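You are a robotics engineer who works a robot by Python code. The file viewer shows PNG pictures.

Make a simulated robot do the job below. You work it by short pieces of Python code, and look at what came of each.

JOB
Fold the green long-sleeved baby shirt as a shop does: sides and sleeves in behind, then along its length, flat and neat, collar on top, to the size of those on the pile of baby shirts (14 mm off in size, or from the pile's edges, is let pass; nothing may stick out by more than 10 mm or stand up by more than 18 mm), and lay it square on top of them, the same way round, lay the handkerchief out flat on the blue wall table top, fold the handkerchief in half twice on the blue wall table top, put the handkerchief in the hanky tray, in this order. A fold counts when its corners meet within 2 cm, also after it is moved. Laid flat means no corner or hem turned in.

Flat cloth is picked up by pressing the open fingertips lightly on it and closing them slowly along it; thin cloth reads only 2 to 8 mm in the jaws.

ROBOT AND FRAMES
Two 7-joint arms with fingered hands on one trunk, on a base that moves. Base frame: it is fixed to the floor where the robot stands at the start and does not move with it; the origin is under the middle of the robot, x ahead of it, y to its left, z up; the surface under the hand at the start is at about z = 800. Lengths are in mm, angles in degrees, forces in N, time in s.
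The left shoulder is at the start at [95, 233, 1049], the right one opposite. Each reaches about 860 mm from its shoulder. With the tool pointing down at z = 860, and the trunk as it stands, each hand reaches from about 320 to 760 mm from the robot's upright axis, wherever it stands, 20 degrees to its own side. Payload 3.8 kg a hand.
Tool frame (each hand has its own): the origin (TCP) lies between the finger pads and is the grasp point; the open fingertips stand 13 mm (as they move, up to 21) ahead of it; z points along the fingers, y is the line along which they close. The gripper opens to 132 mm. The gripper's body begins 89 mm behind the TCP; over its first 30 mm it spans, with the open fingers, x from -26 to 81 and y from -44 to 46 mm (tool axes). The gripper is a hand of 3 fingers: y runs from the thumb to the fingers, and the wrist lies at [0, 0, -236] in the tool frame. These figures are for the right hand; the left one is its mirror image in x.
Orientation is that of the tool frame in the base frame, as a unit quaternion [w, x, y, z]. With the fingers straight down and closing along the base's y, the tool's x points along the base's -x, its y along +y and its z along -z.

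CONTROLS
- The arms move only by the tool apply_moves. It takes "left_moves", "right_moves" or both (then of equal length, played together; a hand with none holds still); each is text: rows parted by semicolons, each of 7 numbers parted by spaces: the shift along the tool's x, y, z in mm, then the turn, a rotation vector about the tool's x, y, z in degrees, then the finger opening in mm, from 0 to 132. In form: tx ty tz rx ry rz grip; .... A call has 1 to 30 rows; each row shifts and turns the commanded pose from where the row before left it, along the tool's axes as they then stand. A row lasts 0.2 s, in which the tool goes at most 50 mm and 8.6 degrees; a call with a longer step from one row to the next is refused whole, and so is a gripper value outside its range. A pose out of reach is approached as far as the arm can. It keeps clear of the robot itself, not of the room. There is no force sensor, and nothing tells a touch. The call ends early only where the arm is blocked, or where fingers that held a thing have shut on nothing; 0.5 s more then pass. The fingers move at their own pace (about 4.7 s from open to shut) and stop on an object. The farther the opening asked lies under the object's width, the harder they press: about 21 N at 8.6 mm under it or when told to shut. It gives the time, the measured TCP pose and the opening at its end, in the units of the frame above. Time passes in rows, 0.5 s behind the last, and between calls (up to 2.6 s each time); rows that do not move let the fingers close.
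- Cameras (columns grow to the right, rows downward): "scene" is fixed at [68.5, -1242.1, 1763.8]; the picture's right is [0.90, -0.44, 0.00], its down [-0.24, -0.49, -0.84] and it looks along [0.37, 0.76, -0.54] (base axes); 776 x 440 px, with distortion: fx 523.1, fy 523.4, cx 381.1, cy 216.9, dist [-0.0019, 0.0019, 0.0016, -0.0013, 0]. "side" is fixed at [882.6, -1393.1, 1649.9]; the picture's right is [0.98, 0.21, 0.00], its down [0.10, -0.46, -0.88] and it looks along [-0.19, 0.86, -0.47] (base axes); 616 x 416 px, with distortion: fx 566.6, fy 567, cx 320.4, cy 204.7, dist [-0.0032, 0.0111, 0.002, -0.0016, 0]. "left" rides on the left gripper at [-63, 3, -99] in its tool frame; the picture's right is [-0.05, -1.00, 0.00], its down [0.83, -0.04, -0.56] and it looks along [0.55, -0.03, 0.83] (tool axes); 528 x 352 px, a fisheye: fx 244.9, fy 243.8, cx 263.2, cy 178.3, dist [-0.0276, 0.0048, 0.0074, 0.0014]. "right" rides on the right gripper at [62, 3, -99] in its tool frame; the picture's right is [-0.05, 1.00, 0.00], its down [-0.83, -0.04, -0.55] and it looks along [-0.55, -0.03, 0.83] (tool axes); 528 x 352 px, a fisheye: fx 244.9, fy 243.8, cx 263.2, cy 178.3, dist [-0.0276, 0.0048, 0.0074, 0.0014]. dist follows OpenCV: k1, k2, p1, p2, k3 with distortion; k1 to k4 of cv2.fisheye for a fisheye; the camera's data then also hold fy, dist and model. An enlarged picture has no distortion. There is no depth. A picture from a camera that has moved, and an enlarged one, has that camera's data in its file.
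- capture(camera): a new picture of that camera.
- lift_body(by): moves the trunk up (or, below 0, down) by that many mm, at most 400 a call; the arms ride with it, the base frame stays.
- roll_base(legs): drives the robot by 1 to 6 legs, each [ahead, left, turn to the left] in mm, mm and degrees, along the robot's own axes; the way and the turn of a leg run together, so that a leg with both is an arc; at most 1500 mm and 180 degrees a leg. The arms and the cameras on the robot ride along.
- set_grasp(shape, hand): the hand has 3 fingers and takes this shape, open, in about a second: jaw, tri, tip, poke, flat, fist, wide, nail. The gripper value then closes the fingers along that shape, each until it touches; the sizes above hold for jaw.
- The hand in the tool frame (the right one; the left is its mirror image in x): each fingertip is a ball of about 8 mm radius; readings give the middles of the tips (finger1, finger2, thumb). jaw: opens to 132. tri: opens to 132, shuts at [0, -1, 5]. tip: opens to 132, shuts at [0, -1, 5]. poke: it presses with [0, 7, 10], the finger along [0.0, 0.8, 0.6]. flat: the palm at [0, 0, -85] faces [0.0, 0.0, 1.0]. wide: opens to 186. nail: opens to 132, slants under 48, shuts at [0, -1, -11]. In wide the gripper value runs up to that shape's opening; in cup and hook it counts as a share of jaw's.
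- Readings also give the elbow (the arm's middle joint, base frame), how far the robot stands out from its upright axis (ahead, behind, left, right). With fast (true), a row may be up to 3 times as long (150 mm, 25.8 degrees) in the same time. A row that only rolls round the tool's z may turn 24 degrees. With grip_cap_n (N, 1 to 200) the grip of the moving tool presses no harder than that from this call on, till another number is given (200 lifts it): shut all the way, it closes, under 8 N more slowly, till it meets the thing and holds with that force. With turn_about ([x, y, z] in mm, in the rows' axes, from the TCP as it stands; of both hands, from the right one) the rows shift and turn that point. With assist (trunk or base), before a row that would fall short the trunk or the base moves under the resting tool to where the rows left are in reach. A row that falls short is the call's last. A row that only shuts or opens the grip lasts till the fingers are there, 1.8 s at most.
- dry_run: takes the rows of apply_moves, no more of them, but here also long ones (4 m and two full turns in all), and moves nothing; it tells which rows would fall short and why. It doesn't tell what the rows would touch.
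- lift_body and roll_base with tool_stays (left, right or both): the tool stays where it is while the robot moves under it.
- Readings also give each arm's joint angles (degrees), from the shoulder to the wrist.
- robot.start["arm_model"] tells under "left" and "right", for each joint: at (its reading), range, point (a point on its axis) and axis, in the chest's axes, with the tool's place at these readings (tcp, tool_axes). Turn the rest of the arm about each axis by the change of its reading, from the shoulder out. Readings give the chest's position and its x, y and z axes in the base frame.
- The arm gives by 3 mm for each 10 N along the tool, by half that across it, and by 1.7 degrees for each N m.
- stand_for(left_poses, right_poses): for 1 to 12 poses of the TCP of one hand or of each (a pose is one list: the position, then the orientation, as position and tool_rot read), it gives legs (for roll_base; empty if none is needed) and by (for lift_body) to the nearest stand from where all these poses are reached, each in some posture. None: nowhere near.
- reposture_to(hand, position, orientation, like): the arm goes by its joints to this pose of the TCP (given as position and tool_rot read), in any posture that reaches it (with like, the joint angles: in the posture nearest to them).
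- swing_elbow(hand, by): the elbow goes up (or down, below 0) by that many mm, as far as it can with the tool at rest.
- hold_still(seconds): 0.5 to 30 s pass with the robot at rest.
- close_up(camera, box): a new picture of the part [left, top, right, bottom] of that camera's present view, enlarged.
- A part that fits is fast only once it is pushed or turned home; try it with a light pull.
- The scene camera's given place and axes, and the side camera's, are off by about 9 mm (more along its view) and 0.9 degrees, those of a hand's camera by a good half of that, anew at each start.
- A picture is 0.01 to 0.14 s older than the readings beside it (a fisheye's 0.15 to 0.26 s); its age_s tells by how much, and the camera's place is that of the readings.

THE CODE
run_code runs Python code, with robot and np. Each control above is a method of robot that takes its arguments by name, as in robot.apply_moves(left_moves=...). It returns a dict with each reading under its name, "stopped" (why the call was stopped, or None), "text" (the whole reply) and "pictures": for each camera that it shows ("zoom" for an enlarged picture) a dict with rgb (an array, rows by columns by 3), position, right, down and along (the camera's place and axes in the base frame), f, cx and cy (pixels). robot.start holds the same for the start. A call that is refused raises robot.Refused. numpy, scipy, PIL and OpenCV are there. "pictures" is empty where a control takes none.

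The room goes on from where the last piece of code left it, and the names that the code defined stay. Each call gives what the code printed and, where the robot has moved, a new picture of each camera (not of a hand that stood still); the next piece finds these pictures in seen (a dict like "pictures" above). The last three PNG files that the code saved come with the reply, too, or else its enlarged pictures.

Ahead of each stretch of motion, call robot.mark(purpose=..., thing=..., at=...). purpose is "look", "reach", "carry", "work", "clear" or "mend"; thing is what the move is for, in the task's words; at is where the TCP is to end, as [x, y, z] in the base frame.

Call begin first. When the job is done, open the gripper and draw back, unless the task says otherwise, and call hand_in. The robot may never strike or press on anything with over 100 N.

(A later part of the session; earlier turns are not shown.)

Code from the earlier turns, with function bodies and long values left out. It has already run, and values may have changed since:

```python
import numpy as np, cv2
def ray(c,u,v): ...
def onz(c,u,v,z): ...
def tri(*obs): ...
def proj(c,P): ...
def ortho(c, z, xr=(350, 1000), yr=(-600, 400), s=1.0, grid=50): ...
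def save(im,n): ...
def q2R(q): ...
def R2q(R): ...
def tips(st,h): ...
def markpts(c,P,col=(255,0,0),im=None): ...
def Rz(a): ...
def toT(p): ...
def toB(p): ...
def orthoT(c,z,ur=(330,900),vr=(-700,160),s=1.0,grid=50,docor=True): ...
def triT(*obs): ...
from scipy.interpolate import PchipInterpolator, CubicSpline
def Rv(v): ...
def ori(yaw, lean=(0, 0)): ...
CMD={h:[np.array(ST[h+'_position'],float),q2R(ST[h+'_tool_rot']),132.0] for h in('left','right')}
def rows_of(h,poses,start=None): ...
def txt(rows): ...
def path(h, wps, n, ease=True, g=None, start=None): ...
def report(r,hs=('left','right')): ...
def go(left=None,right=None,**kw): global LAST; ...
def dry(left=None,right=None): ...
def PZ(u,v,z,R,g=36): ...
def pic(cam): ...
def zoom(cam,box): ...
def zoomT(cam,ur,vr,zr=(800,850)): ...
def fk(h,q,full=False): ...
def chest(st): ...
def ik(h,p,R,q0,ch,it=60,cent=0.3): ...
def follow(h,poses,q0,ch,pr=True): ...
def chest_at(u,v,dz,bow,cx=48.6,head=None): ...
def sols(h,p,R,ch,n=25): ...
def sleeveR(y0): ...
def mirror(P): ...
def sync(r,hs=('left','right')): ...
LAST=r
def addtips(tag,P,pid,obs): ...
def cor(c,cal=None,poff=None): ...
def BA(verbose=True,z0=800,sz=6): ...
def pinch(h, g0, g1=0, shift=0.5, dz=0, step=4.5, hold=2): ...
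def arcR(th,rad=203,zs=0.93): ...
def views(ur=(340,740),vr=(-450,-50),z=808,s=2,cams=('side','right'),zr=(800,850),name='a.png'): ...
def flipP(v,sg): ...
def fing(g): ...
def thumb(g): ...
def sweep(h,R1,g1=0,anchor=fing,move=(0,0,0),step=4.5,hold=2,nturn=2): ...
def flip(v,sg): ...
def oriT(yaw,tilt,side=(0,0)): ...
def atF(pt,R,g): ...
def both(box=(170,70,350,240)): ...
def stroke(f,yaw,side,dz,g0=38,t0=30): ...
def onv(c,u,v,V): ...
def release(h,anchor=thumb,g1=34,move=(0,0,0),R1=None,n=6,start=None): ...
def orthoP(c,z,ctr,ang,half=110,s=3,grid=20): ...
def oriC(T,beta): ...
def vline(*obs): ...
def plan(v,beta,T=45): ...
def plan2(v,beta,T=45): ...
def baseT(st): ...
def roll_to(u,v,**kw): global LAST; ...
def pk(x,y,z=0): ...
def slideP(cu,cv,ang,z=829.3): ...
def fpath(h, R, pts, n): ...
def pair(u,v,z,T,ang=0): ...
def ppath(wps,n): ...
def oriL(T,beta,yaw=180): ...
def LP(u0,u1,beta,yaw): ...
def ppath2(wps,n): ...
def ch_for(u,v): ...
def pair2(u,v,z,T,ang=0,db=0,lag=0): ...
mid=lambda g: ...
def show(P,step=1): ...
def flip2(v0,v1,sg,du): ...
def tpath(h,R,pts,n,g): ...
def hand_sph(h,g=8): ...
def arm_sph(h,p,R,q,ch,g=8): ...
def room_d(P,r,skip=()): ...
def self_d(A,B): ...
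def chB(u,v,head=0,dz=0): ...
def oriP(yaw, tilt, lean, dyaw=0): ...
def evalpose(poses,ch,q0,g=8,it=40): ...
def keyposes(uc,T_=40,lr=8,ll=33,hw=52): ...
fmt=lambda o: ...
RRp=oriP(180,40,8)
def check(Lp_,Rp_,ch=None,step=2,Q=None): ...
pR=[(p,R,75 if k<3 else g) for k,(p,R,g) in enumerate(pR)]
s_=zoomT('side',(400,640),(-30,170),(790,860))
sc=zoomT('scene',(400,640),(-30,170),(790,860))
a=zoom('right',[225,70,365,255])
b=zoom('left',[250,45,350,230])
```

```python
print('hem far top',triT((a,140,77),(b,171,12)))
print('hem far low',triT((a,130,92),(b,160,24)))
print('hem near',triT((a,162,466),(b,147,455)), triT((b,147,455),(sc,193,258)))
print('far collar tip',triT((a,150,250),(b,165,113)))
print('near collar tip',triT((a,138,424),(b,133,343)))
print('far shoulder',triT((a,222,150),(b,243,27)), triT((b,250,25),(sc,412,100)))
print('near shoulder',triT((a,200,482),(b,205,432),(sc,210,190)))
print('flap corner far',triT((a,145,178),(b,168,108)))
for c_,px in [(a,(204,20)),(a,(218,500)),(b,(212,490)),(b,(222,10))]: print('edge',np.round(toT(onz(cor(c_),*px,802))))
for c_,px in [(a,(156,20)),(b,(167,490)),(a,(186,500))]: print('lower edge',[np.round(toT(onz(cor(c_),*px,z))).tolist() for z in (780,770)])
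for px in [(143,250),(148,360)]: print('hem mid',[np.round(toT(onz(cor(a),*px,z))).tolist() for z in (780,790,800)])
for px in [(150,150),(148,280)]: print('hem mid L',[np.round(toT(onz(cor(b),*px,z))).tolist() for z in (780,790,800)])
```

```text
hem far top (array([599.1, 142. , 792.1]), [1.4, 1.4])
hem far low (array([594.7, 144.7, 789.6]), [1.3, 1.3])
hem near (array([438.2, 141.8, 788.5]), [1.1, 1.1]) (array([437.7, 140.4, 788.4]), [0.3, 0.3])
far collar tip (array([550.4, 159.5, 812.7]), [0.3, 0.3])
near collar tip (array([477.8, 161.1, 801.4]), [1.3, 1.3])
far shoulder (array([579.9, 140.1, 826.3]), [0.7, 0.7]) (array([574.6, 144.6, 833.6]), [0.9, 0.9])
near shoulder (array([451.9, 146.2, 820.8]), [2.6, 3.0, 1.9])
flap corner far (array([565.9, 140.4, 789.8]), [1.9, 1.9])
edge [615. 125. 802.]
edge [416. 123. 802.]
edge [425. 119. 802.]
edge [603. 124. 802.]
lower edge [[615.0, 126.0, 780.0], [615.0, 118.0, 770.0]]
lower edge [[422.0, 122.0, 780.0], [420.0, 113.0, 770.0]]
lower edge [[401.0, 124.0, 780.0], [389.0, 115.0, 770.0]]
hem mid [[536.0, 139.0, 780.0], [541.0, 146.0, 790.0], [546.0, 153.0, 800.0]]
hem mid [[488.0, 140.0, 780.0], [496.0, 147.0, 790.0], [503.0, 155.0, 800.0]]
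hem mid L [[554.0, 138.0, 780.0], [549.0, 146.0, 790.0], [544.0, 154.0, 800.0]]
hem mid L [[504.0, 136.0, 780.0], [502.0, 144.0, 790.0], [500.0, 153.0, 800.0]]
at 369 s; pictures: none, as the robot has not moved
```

```python
ANC={'left':fing,'right':thumb}; YAW={'left':0,'right':180}
def lowpath(h,pts,n,start=None,ease=False):
    # pts: (u,v,z,g,tilt,lean) of the lower tip(s)
    p0,R0,g0=CMD[h] if start is None else start[0]; f0=toT(p0+R0@ANC[h](max(g0,6))); t0,l0=TL[h] if start is None else start[1]
    P=np.array([np.r_[f0,g0,t0,l0]]+[list(p) for p in pts],float)
    d=np.maximum(np.linalg.norm(np.diff(P[:,:3],axis=0),axis=1)/2.5,np.abs(np.diff(P[:,3])))+1e-6; s=np.r_[0,np.cumsum(d)]/d.sum(); f=PchipInterpolator(s,P); out=[]
    for t in np.arange(1,n+1)/n:
        x=f(t); R=oriP(YAW[h],x[4],x[5]); out.append((toB(x[:3])-R@ANC[h](max(x[3],8)),R,float(max(0,x[3]))))
    return out
TL={'left':(40,33),'right':(40,8)}
uL_,uR_=466,570
s1L=lowpath('left',[(uL_,190,795,76,41,32),(uL_,162,773,88,42,32),(uL_,139,775,92,42,32)],14)
s1R=lowpath('right',[(uR_,188,797,76,41,8),(uR_,160,773,88,42,8),(uR_,137,775,92,42,8)],14)
check(s1L,s1R,step=4)
d=dry(left=s1L,right=s1R)
```

```text
3 {'left': (0.0, 5, 'table', 64), 'right': (0.0, 16, 'casing', 38), 'self': 28} [113, 54, -85, 139, -147, 66, 49] [141, 20, -113, 72, -78, 99, -22]
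7 {'left': (0.0, 9, 'table', 43), 'right': (0.0, 18, 'casing', 39), 'self': 27} [108, 47, -83, 135, -151, 68, 48] [139, 23, -114, 77, -81, 97, -20]
11 {'left': (0.0, 11, 'table', 28), 'right': (0.0, 19, 'table', 29), 'self': 27} [106, 41, -83, 130, -153, 69, 48] [137, 27, -115, 82, -84, 96, -18]
13 {'left': (0.0, 12, 'table', 10), 'right': (0.0, 19, 'table', 11), 'self': 27} [108, 37, -83, 127, -152, 70, 49] [137, 30, -115, 85, -85, 96, -18]
every row is in reach
left fingertips at the last pose, as now bent (base frame): [[444.0, 213.0, 794.0], [426.0, 201.0, 784.0], [443.0, 159.0, 834.0]]
right fingertips at the last pose, as now bent (base frame): [[559.0, 179.0, 834.0], [536.0, 172.0, 831.0], [538.0, 224.0, 789.0]]
at 369 s; pictures: scene, side
```

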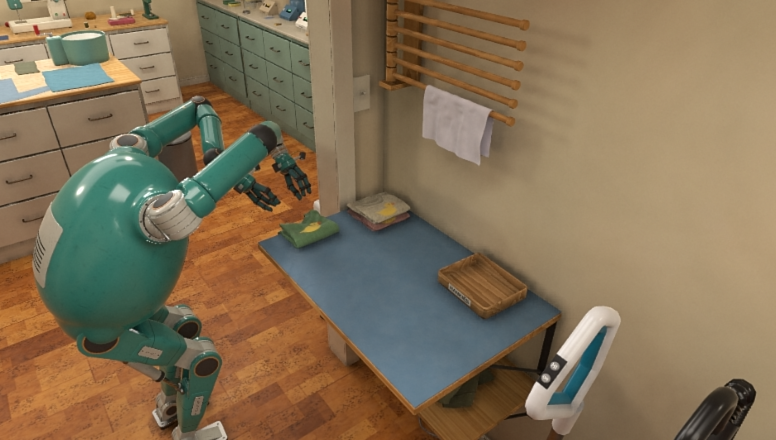

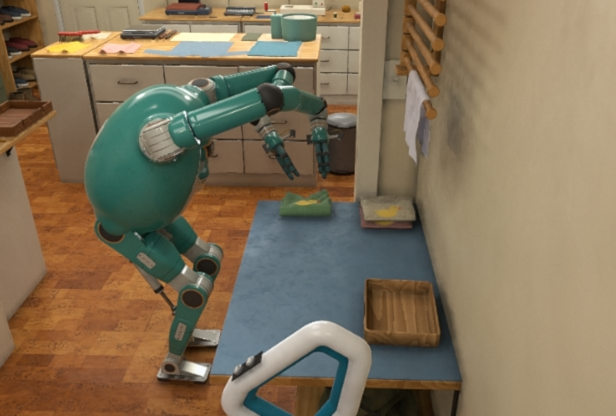

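```python
go(left=s1L,right=s1R); TL={'left':(42,32),'right':(42,8)}
a=zoom('right',[130,60,400,290]); b=zoom('left',[128,60,398,290]); save(np.hstack([b['rgb'],a['rgb']]),'a.png')
sc=zoomT('scene',(400,640),(20,190),(770,860)); save(sc['rgb'],'b.png')
print(toT(tips(LAST,'left')),toT(tips(LAST,'right')))
```

```text
t 372.5
left T [462.8 101.3 813.9] err [-0.6 -0.2 -0.6] rot err 0.3 w 91.2 tips [[-12.3, 53.2, 5.9], [12.2, 52.8, 5.5], [-0.1, -55.1, 4.2]] tipz [779.6 770.4 848. ] q [113.9, 37.6, -88.6, 127.0, -152.1, 67.1, 54.9]
right T [568.9  99.5 814.7] err [-0.5  0.5 -0.2] rot err 0.1 w 91.0 tips [[11.5, 53.4, 5.3], [-11.6, 53.5, 4.1], [0.3, -55.0, 4.5]] tipz [847.7 846.2 774.7] q [138.6, 29.6, -116.9, 84.9, -83.6, 93.9, -18.0]
[[476.3 142.  779.6]
 [455.3 133.3 770.4]
 [465.1  57.9 848. ]] [[581.1  57.3 847.7]
 [558.   55.8 846.2]
 [569.9 137.4 774.7]]
at 373 s; pictures: scene, right, left, side, a.png, b.png
```

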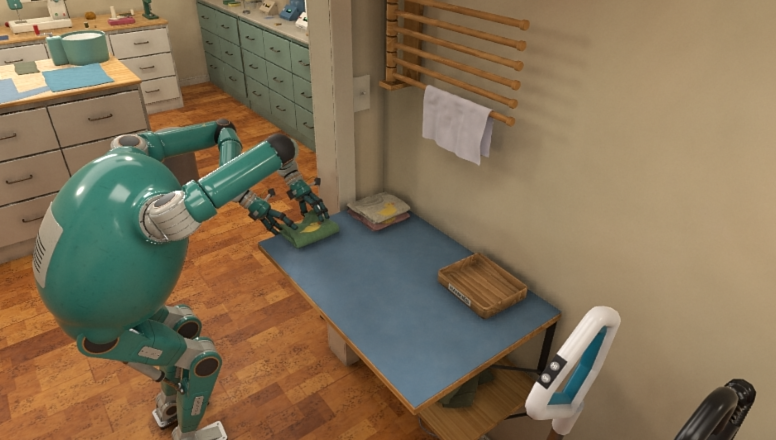

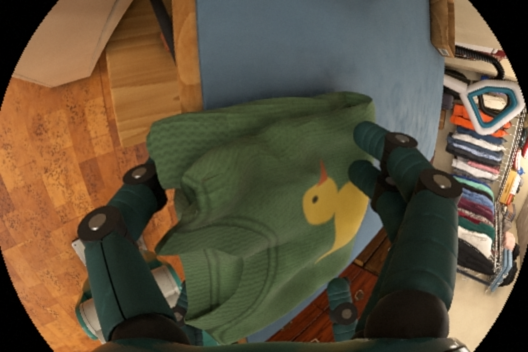

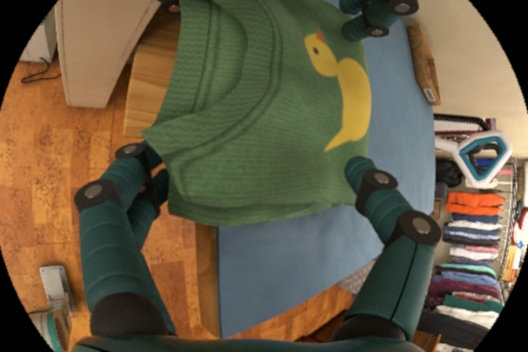

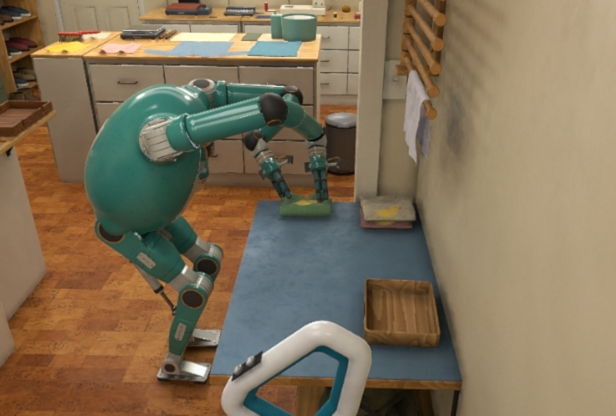

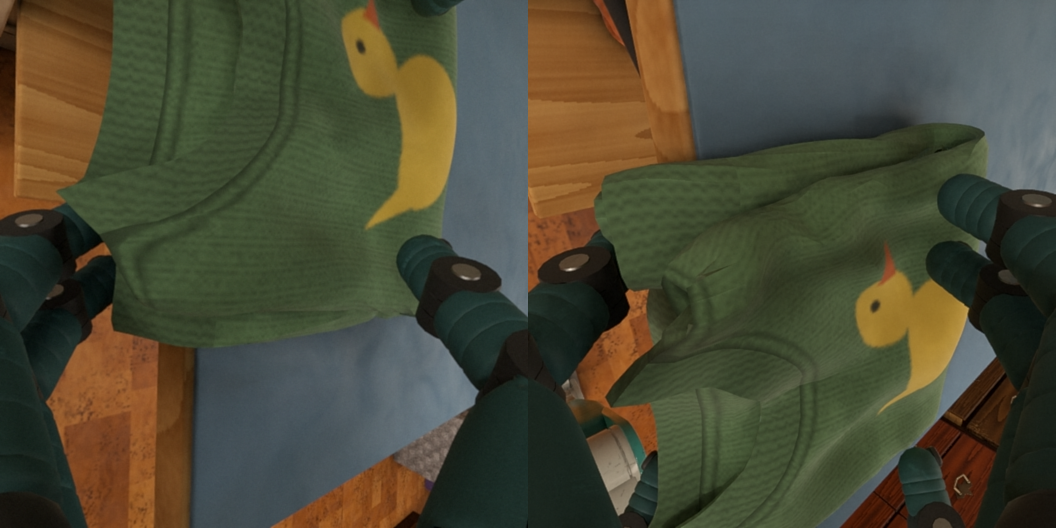

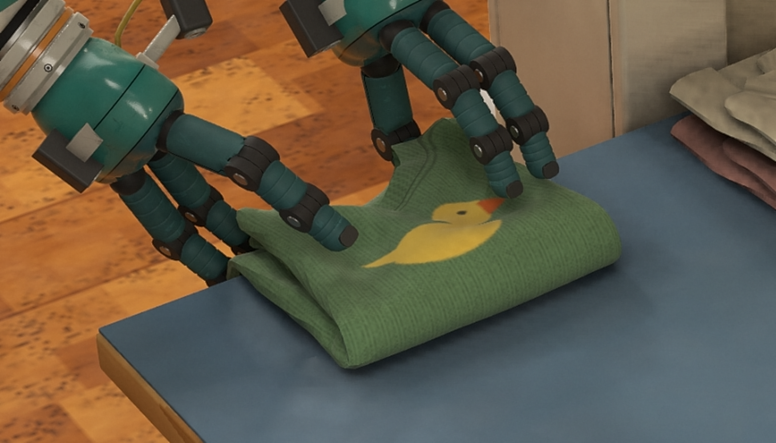

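```python
s2L=lowpath('left',[(uL_,138.5,795,80,42,32),(uL_,136,816,66,42,32),(uL_,124,824,54,42,32)],11)
s2R=lowpath('right',[(uR_,136,795,80,42,8),(uR_,133,814,66,42,8),(uR_,122,823,54,42,8)],11)
d=dry(left=s2L,right=s2R)
if 'every row' in d['text']:
    go(left=s2L,right=s2R)
    a=zoom('right',[150,80,380,270]); b=zoom('left',[148,80,378,270]); save(np.hstack([b['rgb'],a['rgb']]),'a.png')
    sc=zoomT('scene',(400,640),(20,190),(770,880)); save(sc['rgb'],'b.png')
    print(toT(tips(LAST,'left')),toT(tips(LAST,'right')))
```

```text
every row is in reach
left fingertips at the last pose, as now bent (base frame): [[442.0, 227.0, 816.0], [423.0, 215.0, 807.0], [446.0, 142.0, 885.0]]
right fingertips at the last pose, as now bent (base frame): [[562.0, 162.0, 884.0], [539.0, 155.0, 881.0], [535.0, 239.0, 810.0]]
t 376.0
left T [462.7 101.2 850.2] err [-0.6  0.6 -0.6] rot err 0.3 w 53.5 tips [[-12.2, 35.0, 5.0], [12.1, 34.5, 4.6], [0.3, -35.9, 4.1]] tipz [828.6 819.5 871.4] q [118.4, 39.2, -85.8, 128.4, -145.8, 67.6, 54.1]
right T [569.2  98.8 849.8] err [-0.2  0.8 -0.4] rot err 0.1 w 53.5 tips [[12.1, 35.2, 4.4], [-12.0, 35.0, 5.2], [0.0, -35.8, 3.4]] tipz [871.3 868.1 823.4] q [141.8, 31.5, -115.5, 85.6, -82.0, 96.5, -19.9]
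[[475.7 128.8 828.6]
 [454.9 120.1 819.5]
 [464.7  72.  871.4]] [[581.8  70.8 871.3]
 [558.1  68.2 868.1]
 [569.7 123.2 823.4]]
at 376 s; pictures: scene, right, left, side, a.png, b.png
```

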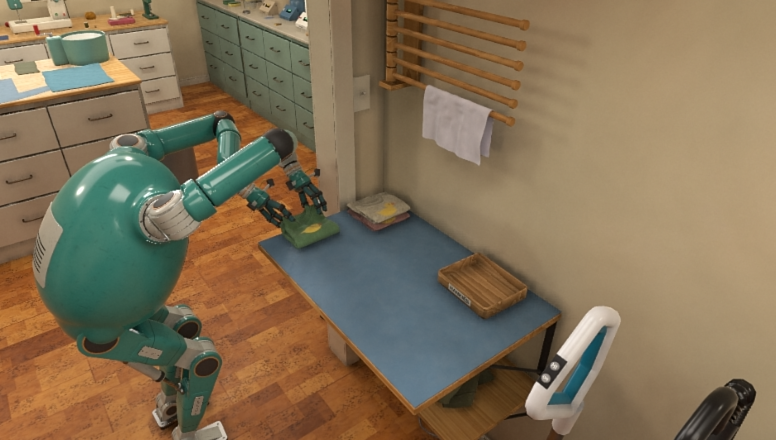

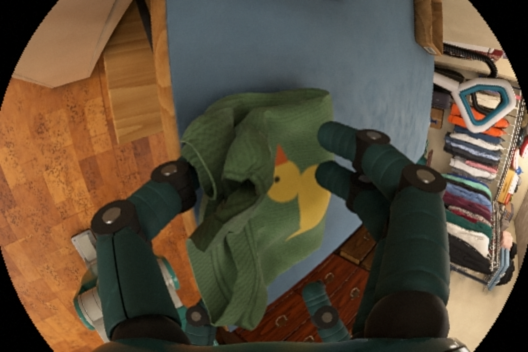

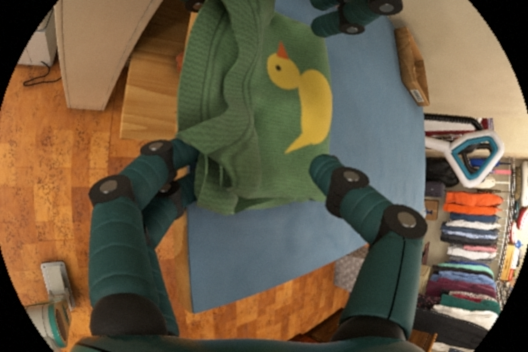

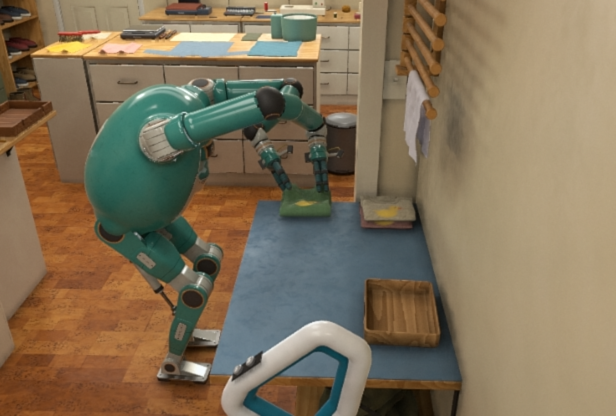

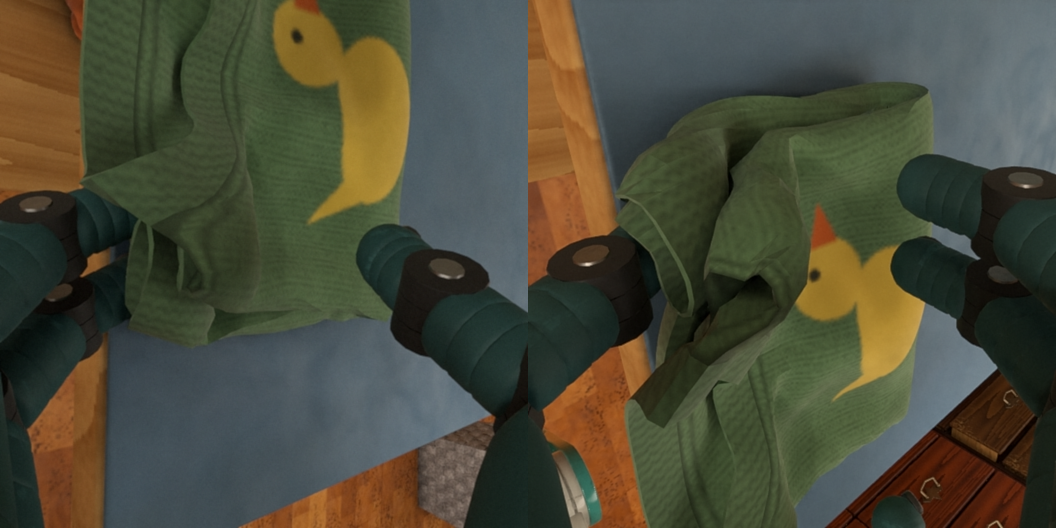

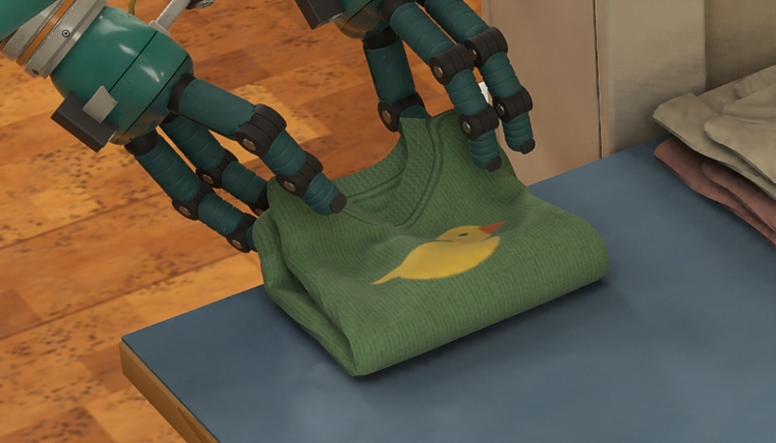

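```python
def intool(h,pT): 
    R=q2R(LAST[h+'_tool_rot']); return np.round(R.T@(toB(pT)-np.array(LAST[h+'_position'])),1)
a2=zoom('right',[165,225,300,335]); b2=zoom('left',[160,0,330,100]); s_=zoomT('side',(400,640),(-30,170),(790,880))
save(a2['rgb'],'a.png'); save(b2['rgb'],'b.png'); save(s_['rgb'],'c.png')
p,e=triT((b,82,181),(a,100,403)); print('near collar tip?',p,e)
p,e=triT((a,120,428),(sc,400,120)); print('far collar tip',p,e,intool('right',p))
p,e=triT((b,131,328),(sc,251,225)); print('near hem corner',p,e,intool('left',p))
p,e=triT((b,200,298),(sc,268,182)); print('near shoulder',p,e,intool('left',p))
```

```text
near collar tip? [487.6 121.3 776.6] [2.7, 2.7]
far collar tip [546.9 145.  857.2] [1.0, 1.0] [-17.  -29.5 -39.1]
near hem corner [444.6 128.7 834.2] [0.7, 0.7] [ 12.   31.2 -15. ]
near shoulder [455.  126.1 859.2] [0.4, 0.4] [ -5.8  12.5 -23.8]
at 376 s; pictures: a.png, b.png, c.png
```

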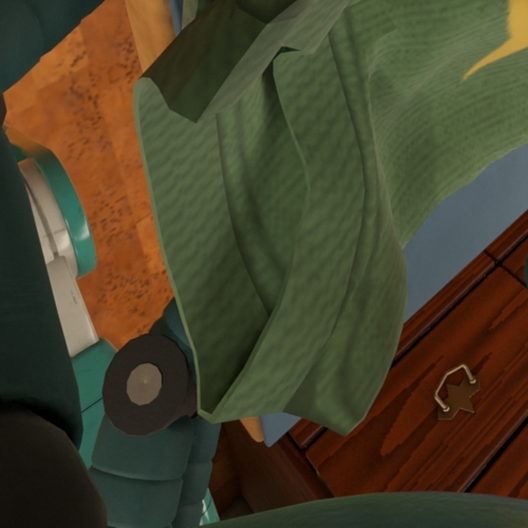

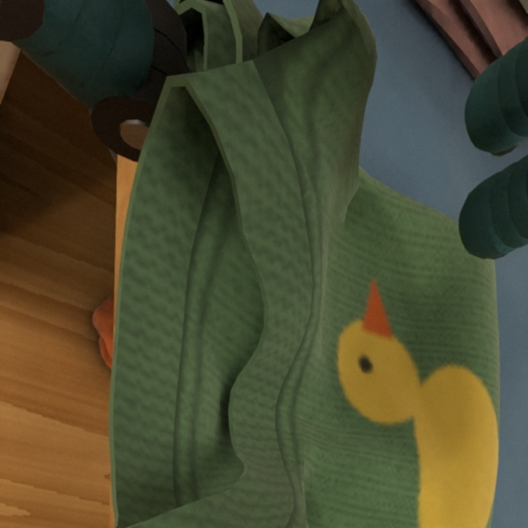

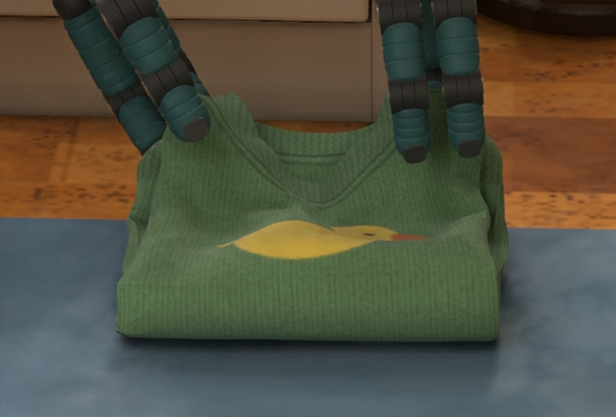

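```python
TL={'left':(42,32),'right':(42,8)}
s3R=lowpath('right',[(uR_,120,830,30,46,8),(uR_,118,836,0,46,8)],13); s3R+=[s3R[-1]]*2
s3L=lowpath('left',[(uL_,122,830,54,42,32),(uL_,121,834,54,42,32)],13); s3L+=[s3L[-1]]*2
uR2=lowpath('right',[(uR_,112,860,0,30,8)],5,start=(s3R[-1],(46,8)))
d=dry(left=s3L+[s3L[-1]]*5,right=s3R+uR2)
if 'every row' in d['text']:
    go(left=s3L,right=s3R+uR2,grip_cap_n=10); TL={'left':(42,32),'right':(30,8)}
    a=zoom('right',[150,80,380,290]); b=zoom('left',[148,40,378,270]); save(np.hstack([b['rgb'],a['rgb']]),'a.png')
    sc=zoomT('scene',(400,640),(20,190),(770,890)); save(sc['rgb'],'b.png')
    print(toT(tips(LAST,'left')),toT(tips(LAST,'right')))
```

```text
every row is in reach
left fingertips at the last pose, as now bent (base frame): [[444.0, 211.0, 839.0], [426.0, 199.0, 829.0], [444.0, 153.0, 882.0]]
right fingertips at the last pose, as now bent (base frame): [[559.0, 177.0, 884.0], [536.0, 171.0, 881.0], [536.0, 235.0, 848.0]]
t 380.6
left T [462.1  97.7 860.2] err [-1.3  0.1 -0.6] rot err 0.3 w 54.0 tips [[-12.2, 35.0, 5.0], [12.1, 34.5, 4.6], [0.3, -35.9, 4.1]] tipz [838.6 829.5 881.4] q [119.5, 39.0, -84.7, 128.3, -144.0, 68.0, 53.7]
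right T [569.3 102.5 870. ] err [-0.1 -0.3 -0.1] rot err 0.3 w 8.6 tips [[12.0, 8.6, 4.2], [-13.0, 11.8, 3.7], [-0.1, -11.2, 3.2]] tipz [872.1 871.2 861.6] q [144.1, 40.1, -111.7, 90.7, -79.6, 90.6, -21.2]
[[475.1 125.3 838.6]
 [454.2 116.6 829.5]
 [464.   68.5 881.4]] [[581.8  93.9 872.1]
 [557.   89.5 871.2]
 [569.6 110.6 861.6]]
at 381 s; pictures: scene, right, left, side, a.png, b.png
```

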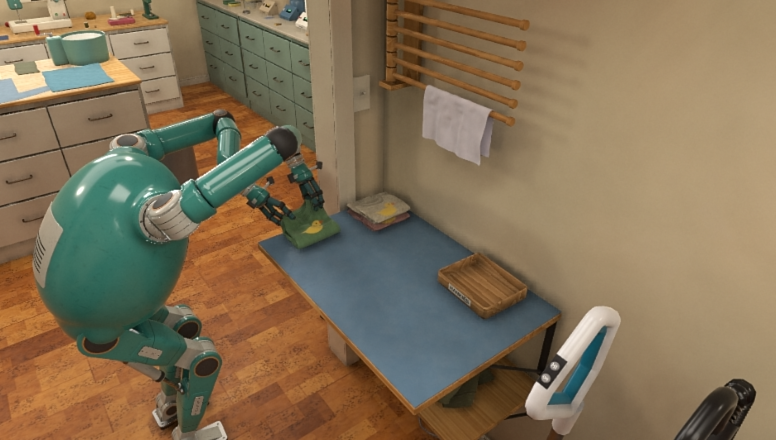

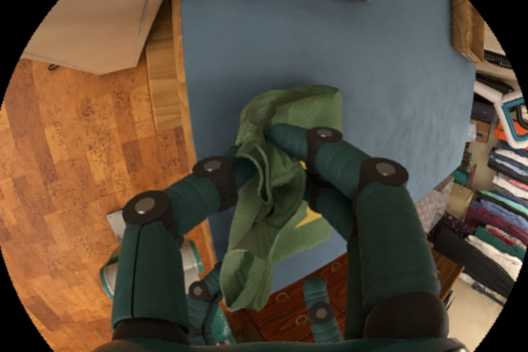

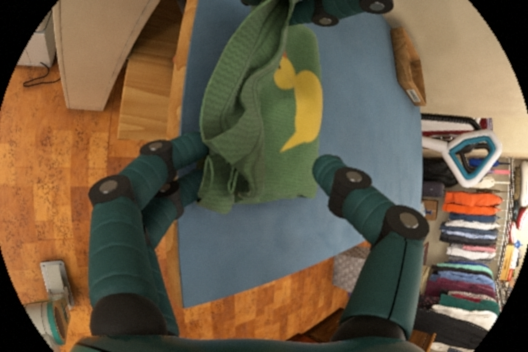

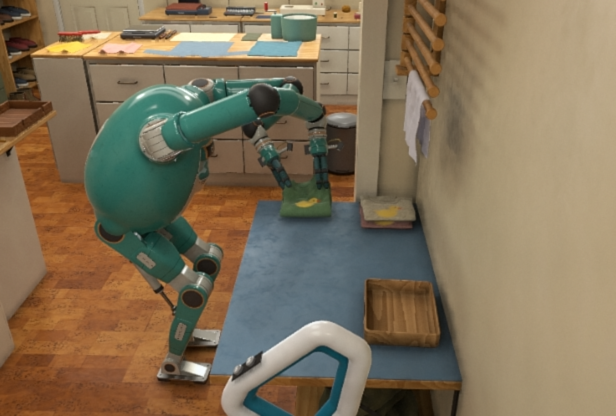

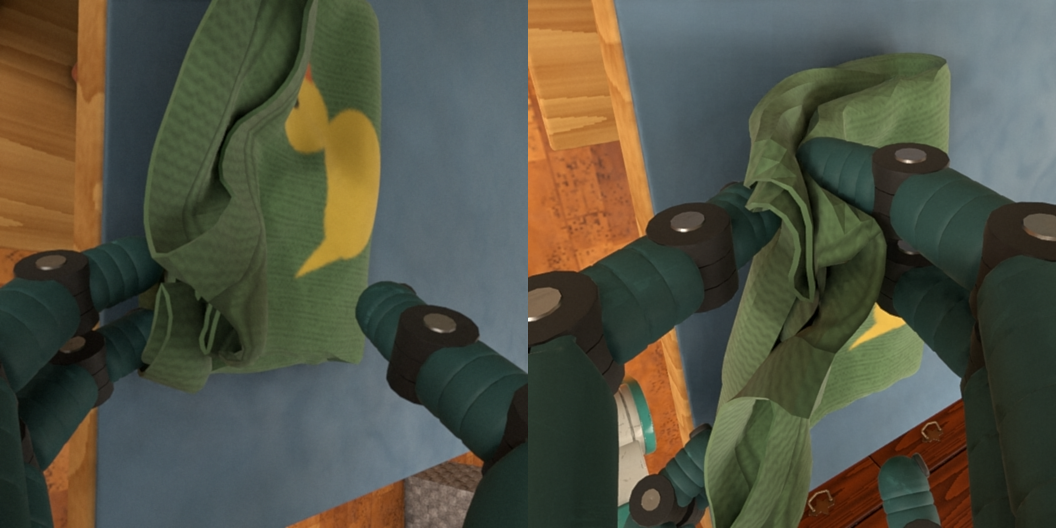

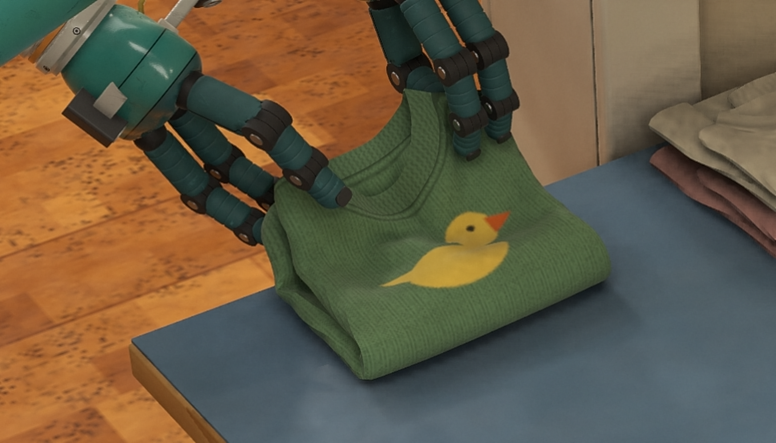

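```python
mR=lowpath('right',[(uR_,104,893,0,25,8)],6); mL=lowpath('left',[(uL_,126,819,54,42,32)],6)
go(left=mL,right=mR); TL={'left':(42,32),'right':(25,8)}
a=zoom('right',[170,200,340,340]); b=zoom('left',[148,40,378,270]); save(np.hstack([b['rgb'],a['rgb']]),'a.png')
sc=zoomT('scene',(420,560),(40,170),(790,890)); save(sc['rgb'],'b.png'); s_=zoomT('side',(400,640),(-30,170),(790,900)); save(s_['rgb'],'c.png')
```

```text
t 385.3
left T [462.4 102.5 845.8] err [-1.  -0.1  0. ] rot err 0.3 w 54.0 tips [[-12.2, 35.0, 5.0], [12.1, 34.5, 4.6], [0.3, -35.9, 4.1]] tipz [824.2 815.1 867. ] q [117.9, 39.2, -86.4, 128.5, -146.8, 67.5, 54.5]
right T [569.5  93.7 901.6] err [ 0.1 -0.3 -0.7] rot err 0.2 w 8.6 tips [[12.0, 8.6, 4.2], [-13.0, 11.8, 3.7], [-0.1, -11.2, 3.2]] tipz [903.  901.6 894. ] q [146.3, 46.2, -109.2, 92.8, -77.8, 90.1, -23.6]
at 386 s; pictures: scene, right, left, side, a.png, b.png, c.png
```

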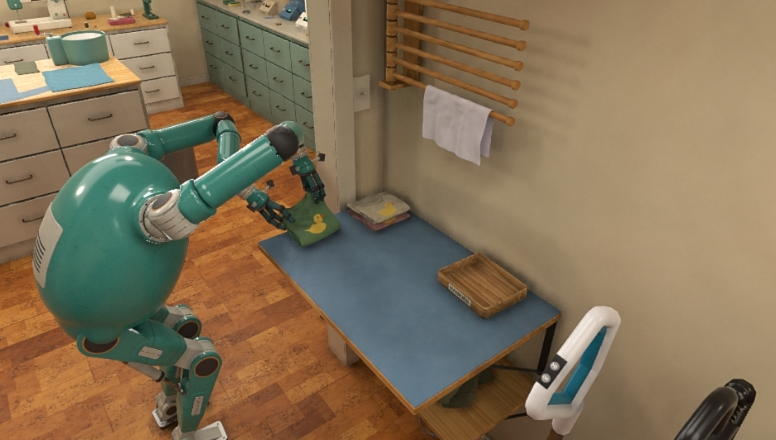

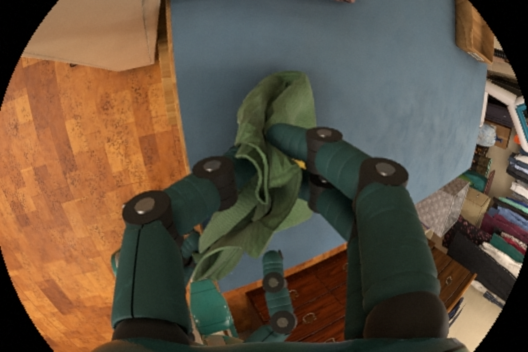

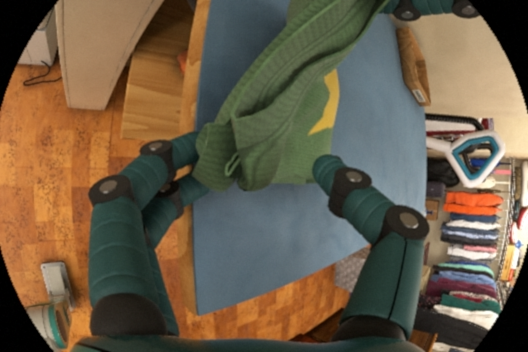

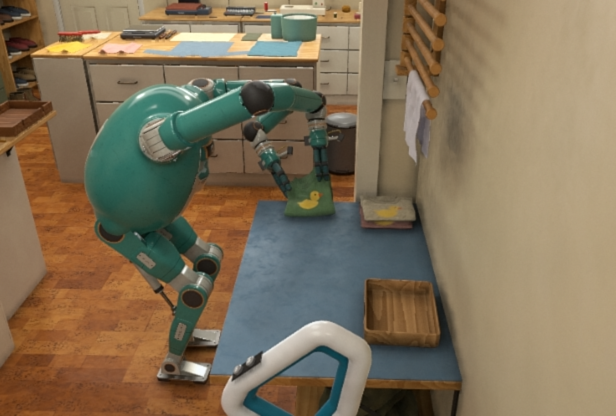

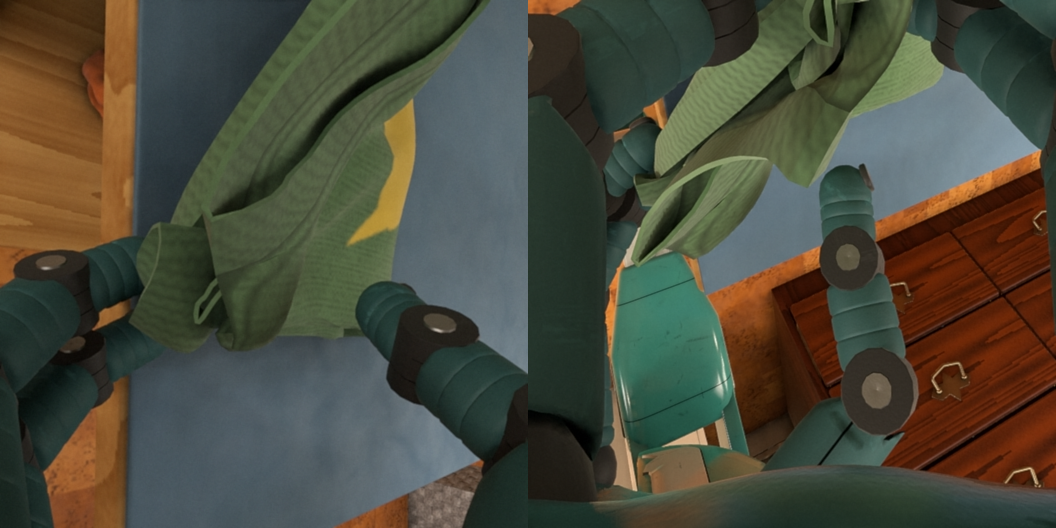

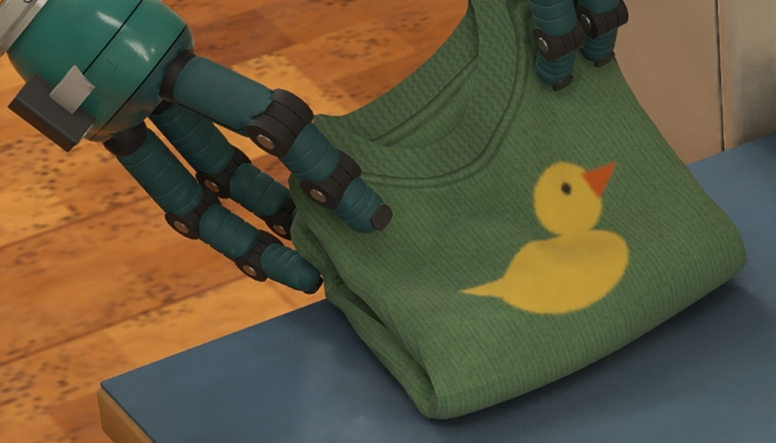

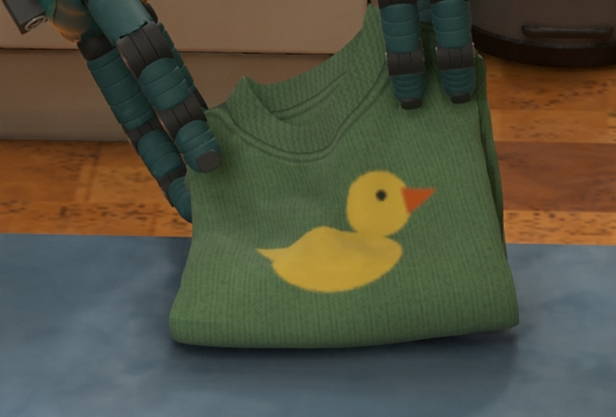

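```python
for nme,obs in [('near collar tip',((b,203,208),(s_,243,78),(a,112,262))),('near shoulder',((b,222,345),(s_,205,110))),('hem near corner',((b,131,318),(sc,292,235))),('hem flap tip',((b,158,224),(a,108,178))),('tail',((b,346,246),(s_,255,248),(sc,458,291))),('hem low',((b,190,350),(sc,325,290))),('fold near',((s_,172,335),(sc,432,412)))]:
    p,e=triT(*obs); print(nme,p,e,intool('left',p))
print(toT(tips(LAST,'left')))
```

```text
near collar tip [478.2 142.8 875.6] [1.8, 1.1, 1.3] [-39.4  10.3 -33.2]
near shoulder [458.2 129.9 863.7] [1.9, 1.9] [-13.2   8.5 -29. ]
hem near corner [458.6 133.1 828.3] [2.0, 2.0] [-0.7 34.4 -8.2]
hem flap tip [481.6 137.6 848.9] [0.7, 0.7] [-30.   24.1 -11.6]
tail [489.4  48.9 832.3] [0.4, 0.3, 0.1] [  1.4 -31.1  53.1]
hem low [452.9 104.8 816.2] [2.6, 2.6] [18.9 21.4 12.4]
fold near [453.7  11.2 806.9] [0.5, 0.5] [ 55.  -42.2  71.6]
[[475.4 130.1 824.2]
 [454.5 121.4 815.1]
 [464.3  73.3 867. ]]
at 386 s; pictures: none, as the robot has not moved
```

```python
mR=lowpath('right',[(uR_+2,122,912,0,22,8)],7); mL=lowpath('left',[(470,140,812,54,42,32),(480,140,808,54,42,32)],7)
check(mL,mR,step=3)
d=dry(left=mL,right=mR)
if 'every row' in d['text']:
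    go(left=mL,right=mR); TL={'left':(42,32),'right':(22,8)}
    a=zoom('right',[170,200,340,340]); b=zoom('left',[148,60,358,270]); save(np.hstack([b['rgb'],a['rgb']]),'a.png')
    sc=zoomT('scene',(420,560),(40,170),(790,890)); save(sc['rgb'],'b.png'); s_=zoomT('side',(400,640),(-30,170),(790,900)); save(s_['rgb'],'c.png')
```

```text
2 {'left': (0.0, 14, 'table', 11), 'right': (0.0, 22, 'casing', 38), 'self': 71} [115, 41, -85, 130, -148, 67, 53] [144, 47, -104, 92, -79, 93, -24]
5 {'left': (0.0, 15, 'table', 11), 'right': (0.0, 21, 'casing', 37), 'self': 64} [113, 42, -84, 129, -149, 67, 51] [144, 47, -102, 91, -79, 94, -24]
6 {'left': (0.0, 16, 'table', 11), 'right': (0.0, 20, 'casing', 37), 'self': 60} [112, 42, -83, 128, -148, 66, 49] [143, 47, -101, 91, -79, 95, -24]
every row is in reach
left fingertips at the last pose, as now bent (base frame): [[454.0, 232.0, 813.0], [436.0, 220.0, 803.0], [454.0, 174.0, 856.0]]
right fingertips at the last pose, as now bent (base frame): [[556.0, 208.0, 922.0], [533.0, 200.0, 920.0], [540.0, 224.0, 913.0]]
t 387.6
left T [476.2 116.8 834.6] err [-1.1  0.2 -0.2] rot err 0.3 w 54.0 tips [[-12.2, 35.0, 5.0], [12.1, 34.5, 4.6], [0.3, -35.9, 4.1]] tipz [813.  803.9 855.8] q [115.7, 42.2, -87.1, 128.2, -148.4, 64.5, 52.6]
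right T [571.5 111.5 920.3] err [ 0.1 -0.  -0.4] rot err 0.1 w 8.4 tips [[12.0, 8.6, 4.2], [-13.0, 11.8, 3.7], [-0.1, -11.2, 3.2]] tipz [921.2 919.7 913.2] q [147.2, 45.7, -106.8, 90.4, -75.7, 90.7, -24.8]
at 388 s; pictures: scene, right, left, side, a.png, b.png, c.png
```

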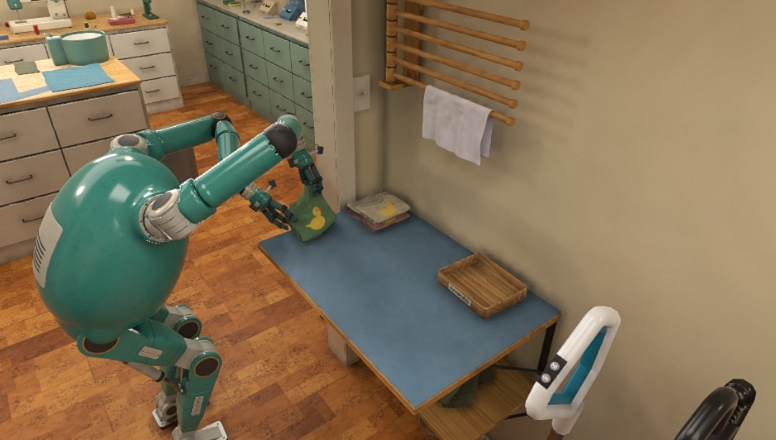

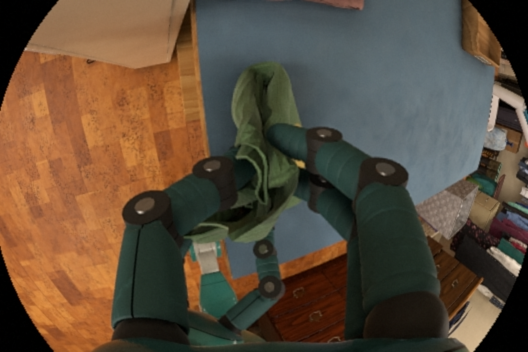

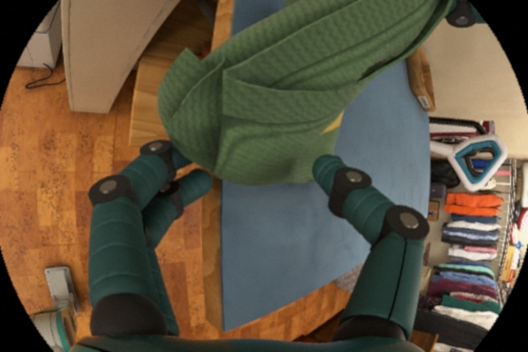

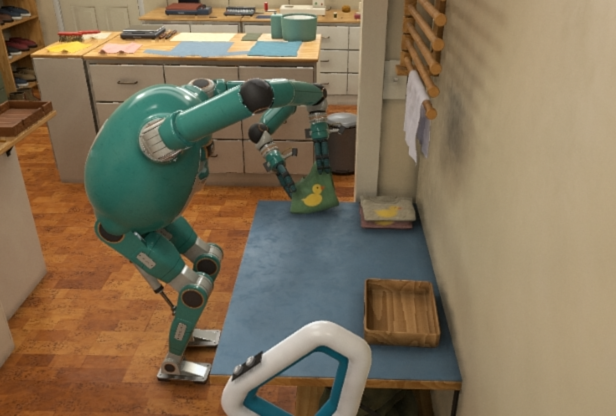

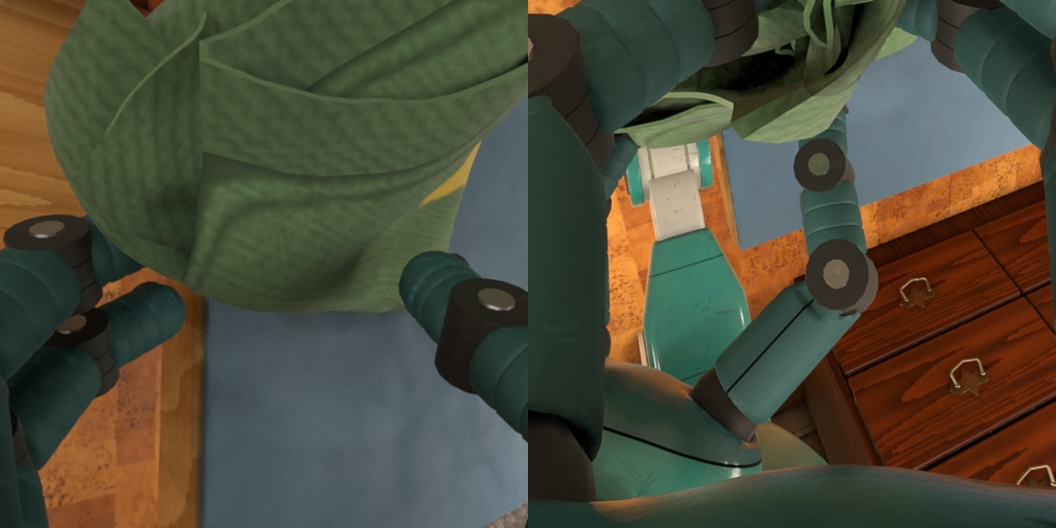

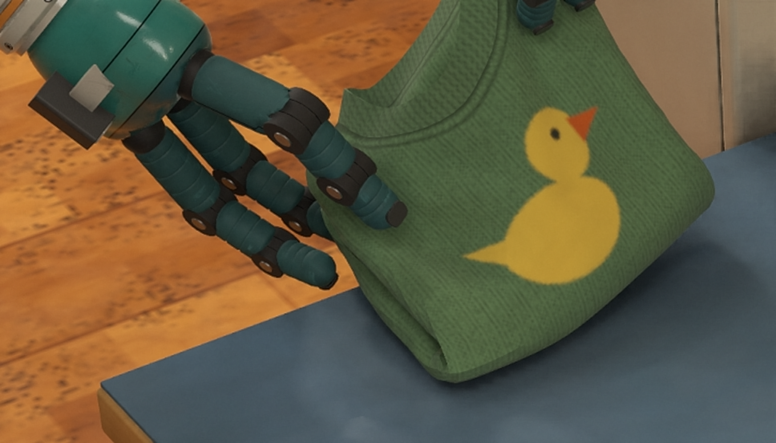

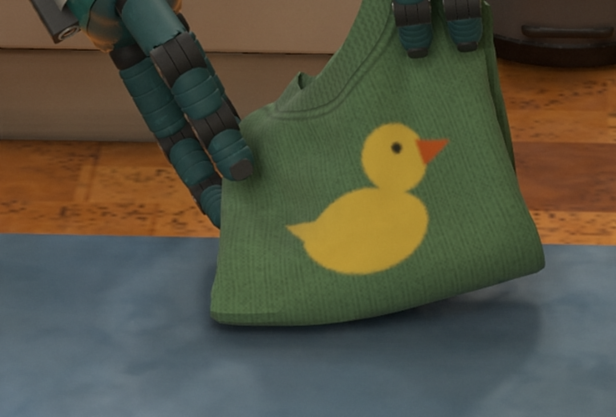

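```python
b=zoom('left',[140,20,350,220]); save(b['rgb'],'a.png')
a=zoom('right',[175,195,285,265]); save(a['rgb'],'b.png')
```

```text
at 388 s; pictures: a.png, b.png
```

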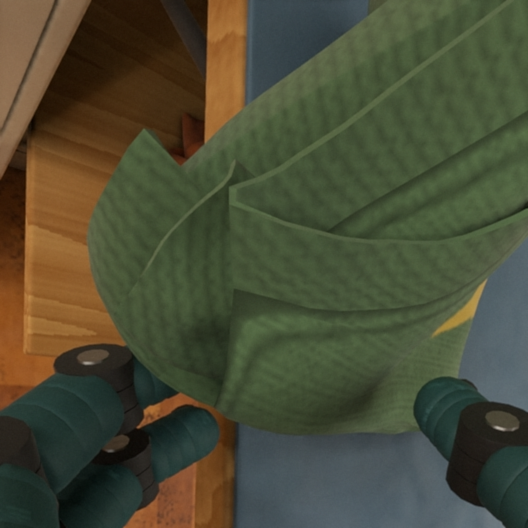

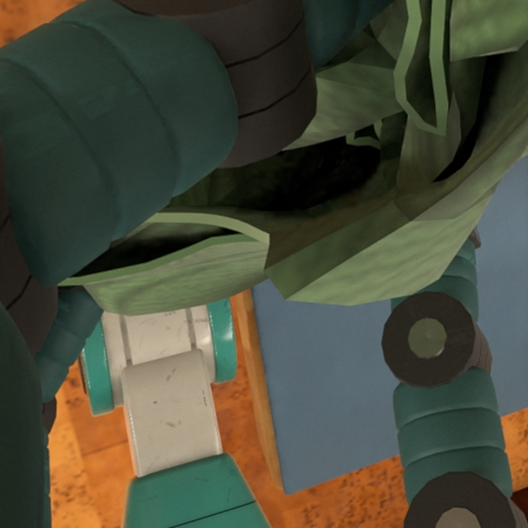

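```python
for nme,obs in [('near collar tip',((b,231,190),(s_,300,73),(sc,345,90))),('collar base',((b,236,292),(sc,338,125))),('shoulder corner',((b,220,405),(sc,308,172))),('tail',((b,430,337),(s_,285,226),(sc,462,257))),('fold near',((s_,213,312),(sc,447,378))),('side mid',((b,290,433),(sc,335,225)))]:
    p,e=triT(*obs); print(nme,p,e,intool('left',p))
for px in [(147,128),(88,235),(125,340),(185,167),(235,160),(128,295)]:
    print(px,[np.round(toT(onz(cor(b),*px,z))).tolist() for z in (825,835,845,855)])
print(toT(tips(LAST,'left')), toT(cor(b)['position']))
```

```text
near collar tip [504.3 165.5 868.1] [2.2, 1.2, 1.2] [-54.2  14.  -33.9]
collar base [495.1 157.4 857.7] [0.9, 0.9] [-39.5  14.8 -27.5]
shoulder corner [476.3 151.3 843.8] [1.0, 1.0] [-15.8  19.6 -25.3]
tail [502.2  67.1 834.7] [0.8, 0.3, 0.4] [ -4.5 -37.2  41.7]
fold near [470.6  28.7 808.4] [0.7, 0.7] [ 46.3 -48.3  63.3]
side mid [471.5 123.2 832.7] [0.5, 0.5] [ 2.6  6.  -5. ]
(147, 128) [[535.0, 160.0, 825.0], [529.0, 164.0, 835.0], [523.0, 168.0, 845.0], [518.0, 172.0, 855.0]]
(88, 235) [[510.0, 171.0, 825.0], [506.0, 173.0, 835.0], [503.0, 176.0, 845.0], [500.0, 179.0, 855.0]]
(125, 340) [[490.0, 163.0, 825.0], [489.0, 166.0, 835.0], [487.0, 170.0, 845.0], [486.0, 174.0, 855.0]]
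(185, 167) [[530.0, 151.0, 825.0], [525.0, 156.0, 835.0], [520.0, 161.0, 845.0], [514.0, 165.0, 855.0]]
(235, 160) [[537.0, 138.0, 825.0], [531.0, 144.0, 835.0], [525.0, 150.0, 845.0], [519.0, 156.0, 855.0]]
(128, 295) [[499.0, 162.0, 825.0], [497.0, 166.0, 835.0], [495.0, 170.0, 845.0], [493.0, 174.0, 855.0]]
[[489.2 144.4 813. ]
 [468.4 135.7 803.9]
 [478.2  87.6 855.8]] [476.8 200.1 925.4]
at 388 s; pictures: none, as the robot has not moved
```

```python
cS=zoomT('side',(440,620),(0,200),(800,930)); cC=zoomT('scene',(440,620),(0,200),(800,930))
cL=pic('left'); cR=pic('right')
from PIL import Image
save(cS['rgb'],'a.png'); save(cC['rgb'],'b.png')
save(np.hstack([np.array(Image.fromarray(cL['rgb']).resize((1056,704),Image.BICUBIC)),np.array(Image.fromarray(cR['rgb']).resize((1056,704),Image.BICUBIC))]),'c.png')
print(cS['rgb'].shape,cC['rgb'].shape)
```

```text
(417, 616, 3) (443, 776, 3)
at 388 s; pictures: a.png, b.png
```

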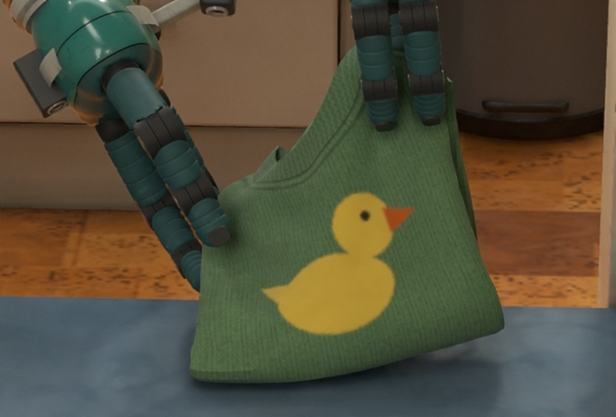

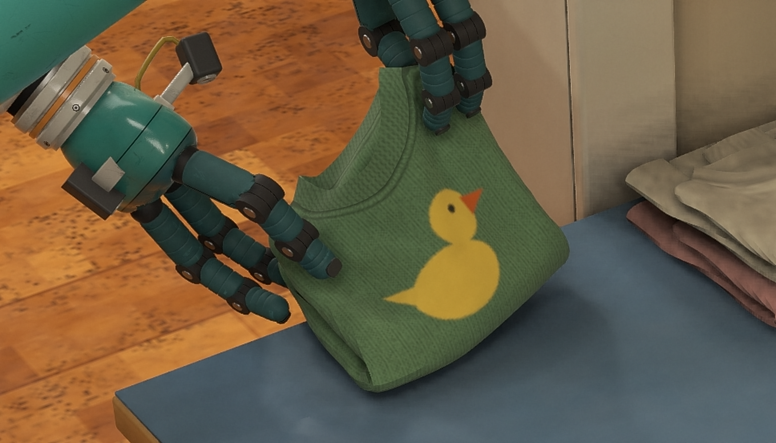

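```python
save(np.array(Image.fromarray(cL['rgb']).resize((1056,704),Image.BICUBIC)),'a.png')
save(np.array(Image.fromarray(cR['rgb']).resize((1056,704),Image.BICUBIC)),'b.png')
print(toT(tips(LAST,'left')).round(), toT(tips(LAST,'right')).round())
print(toT(cL['position']),toT(cR['position']))
```

```text
[[489. 144. 813.]
 [468. 136. 804.]
 [478.  88. 856.]] [[584. 103. 921.]
 [559.  99. 920.]
 [572. 121. 913.]]
[477.1 197.1 920. ] [ 620.2  148.6 1020.6]
at 388 s; pictures: a.png, b.png
```

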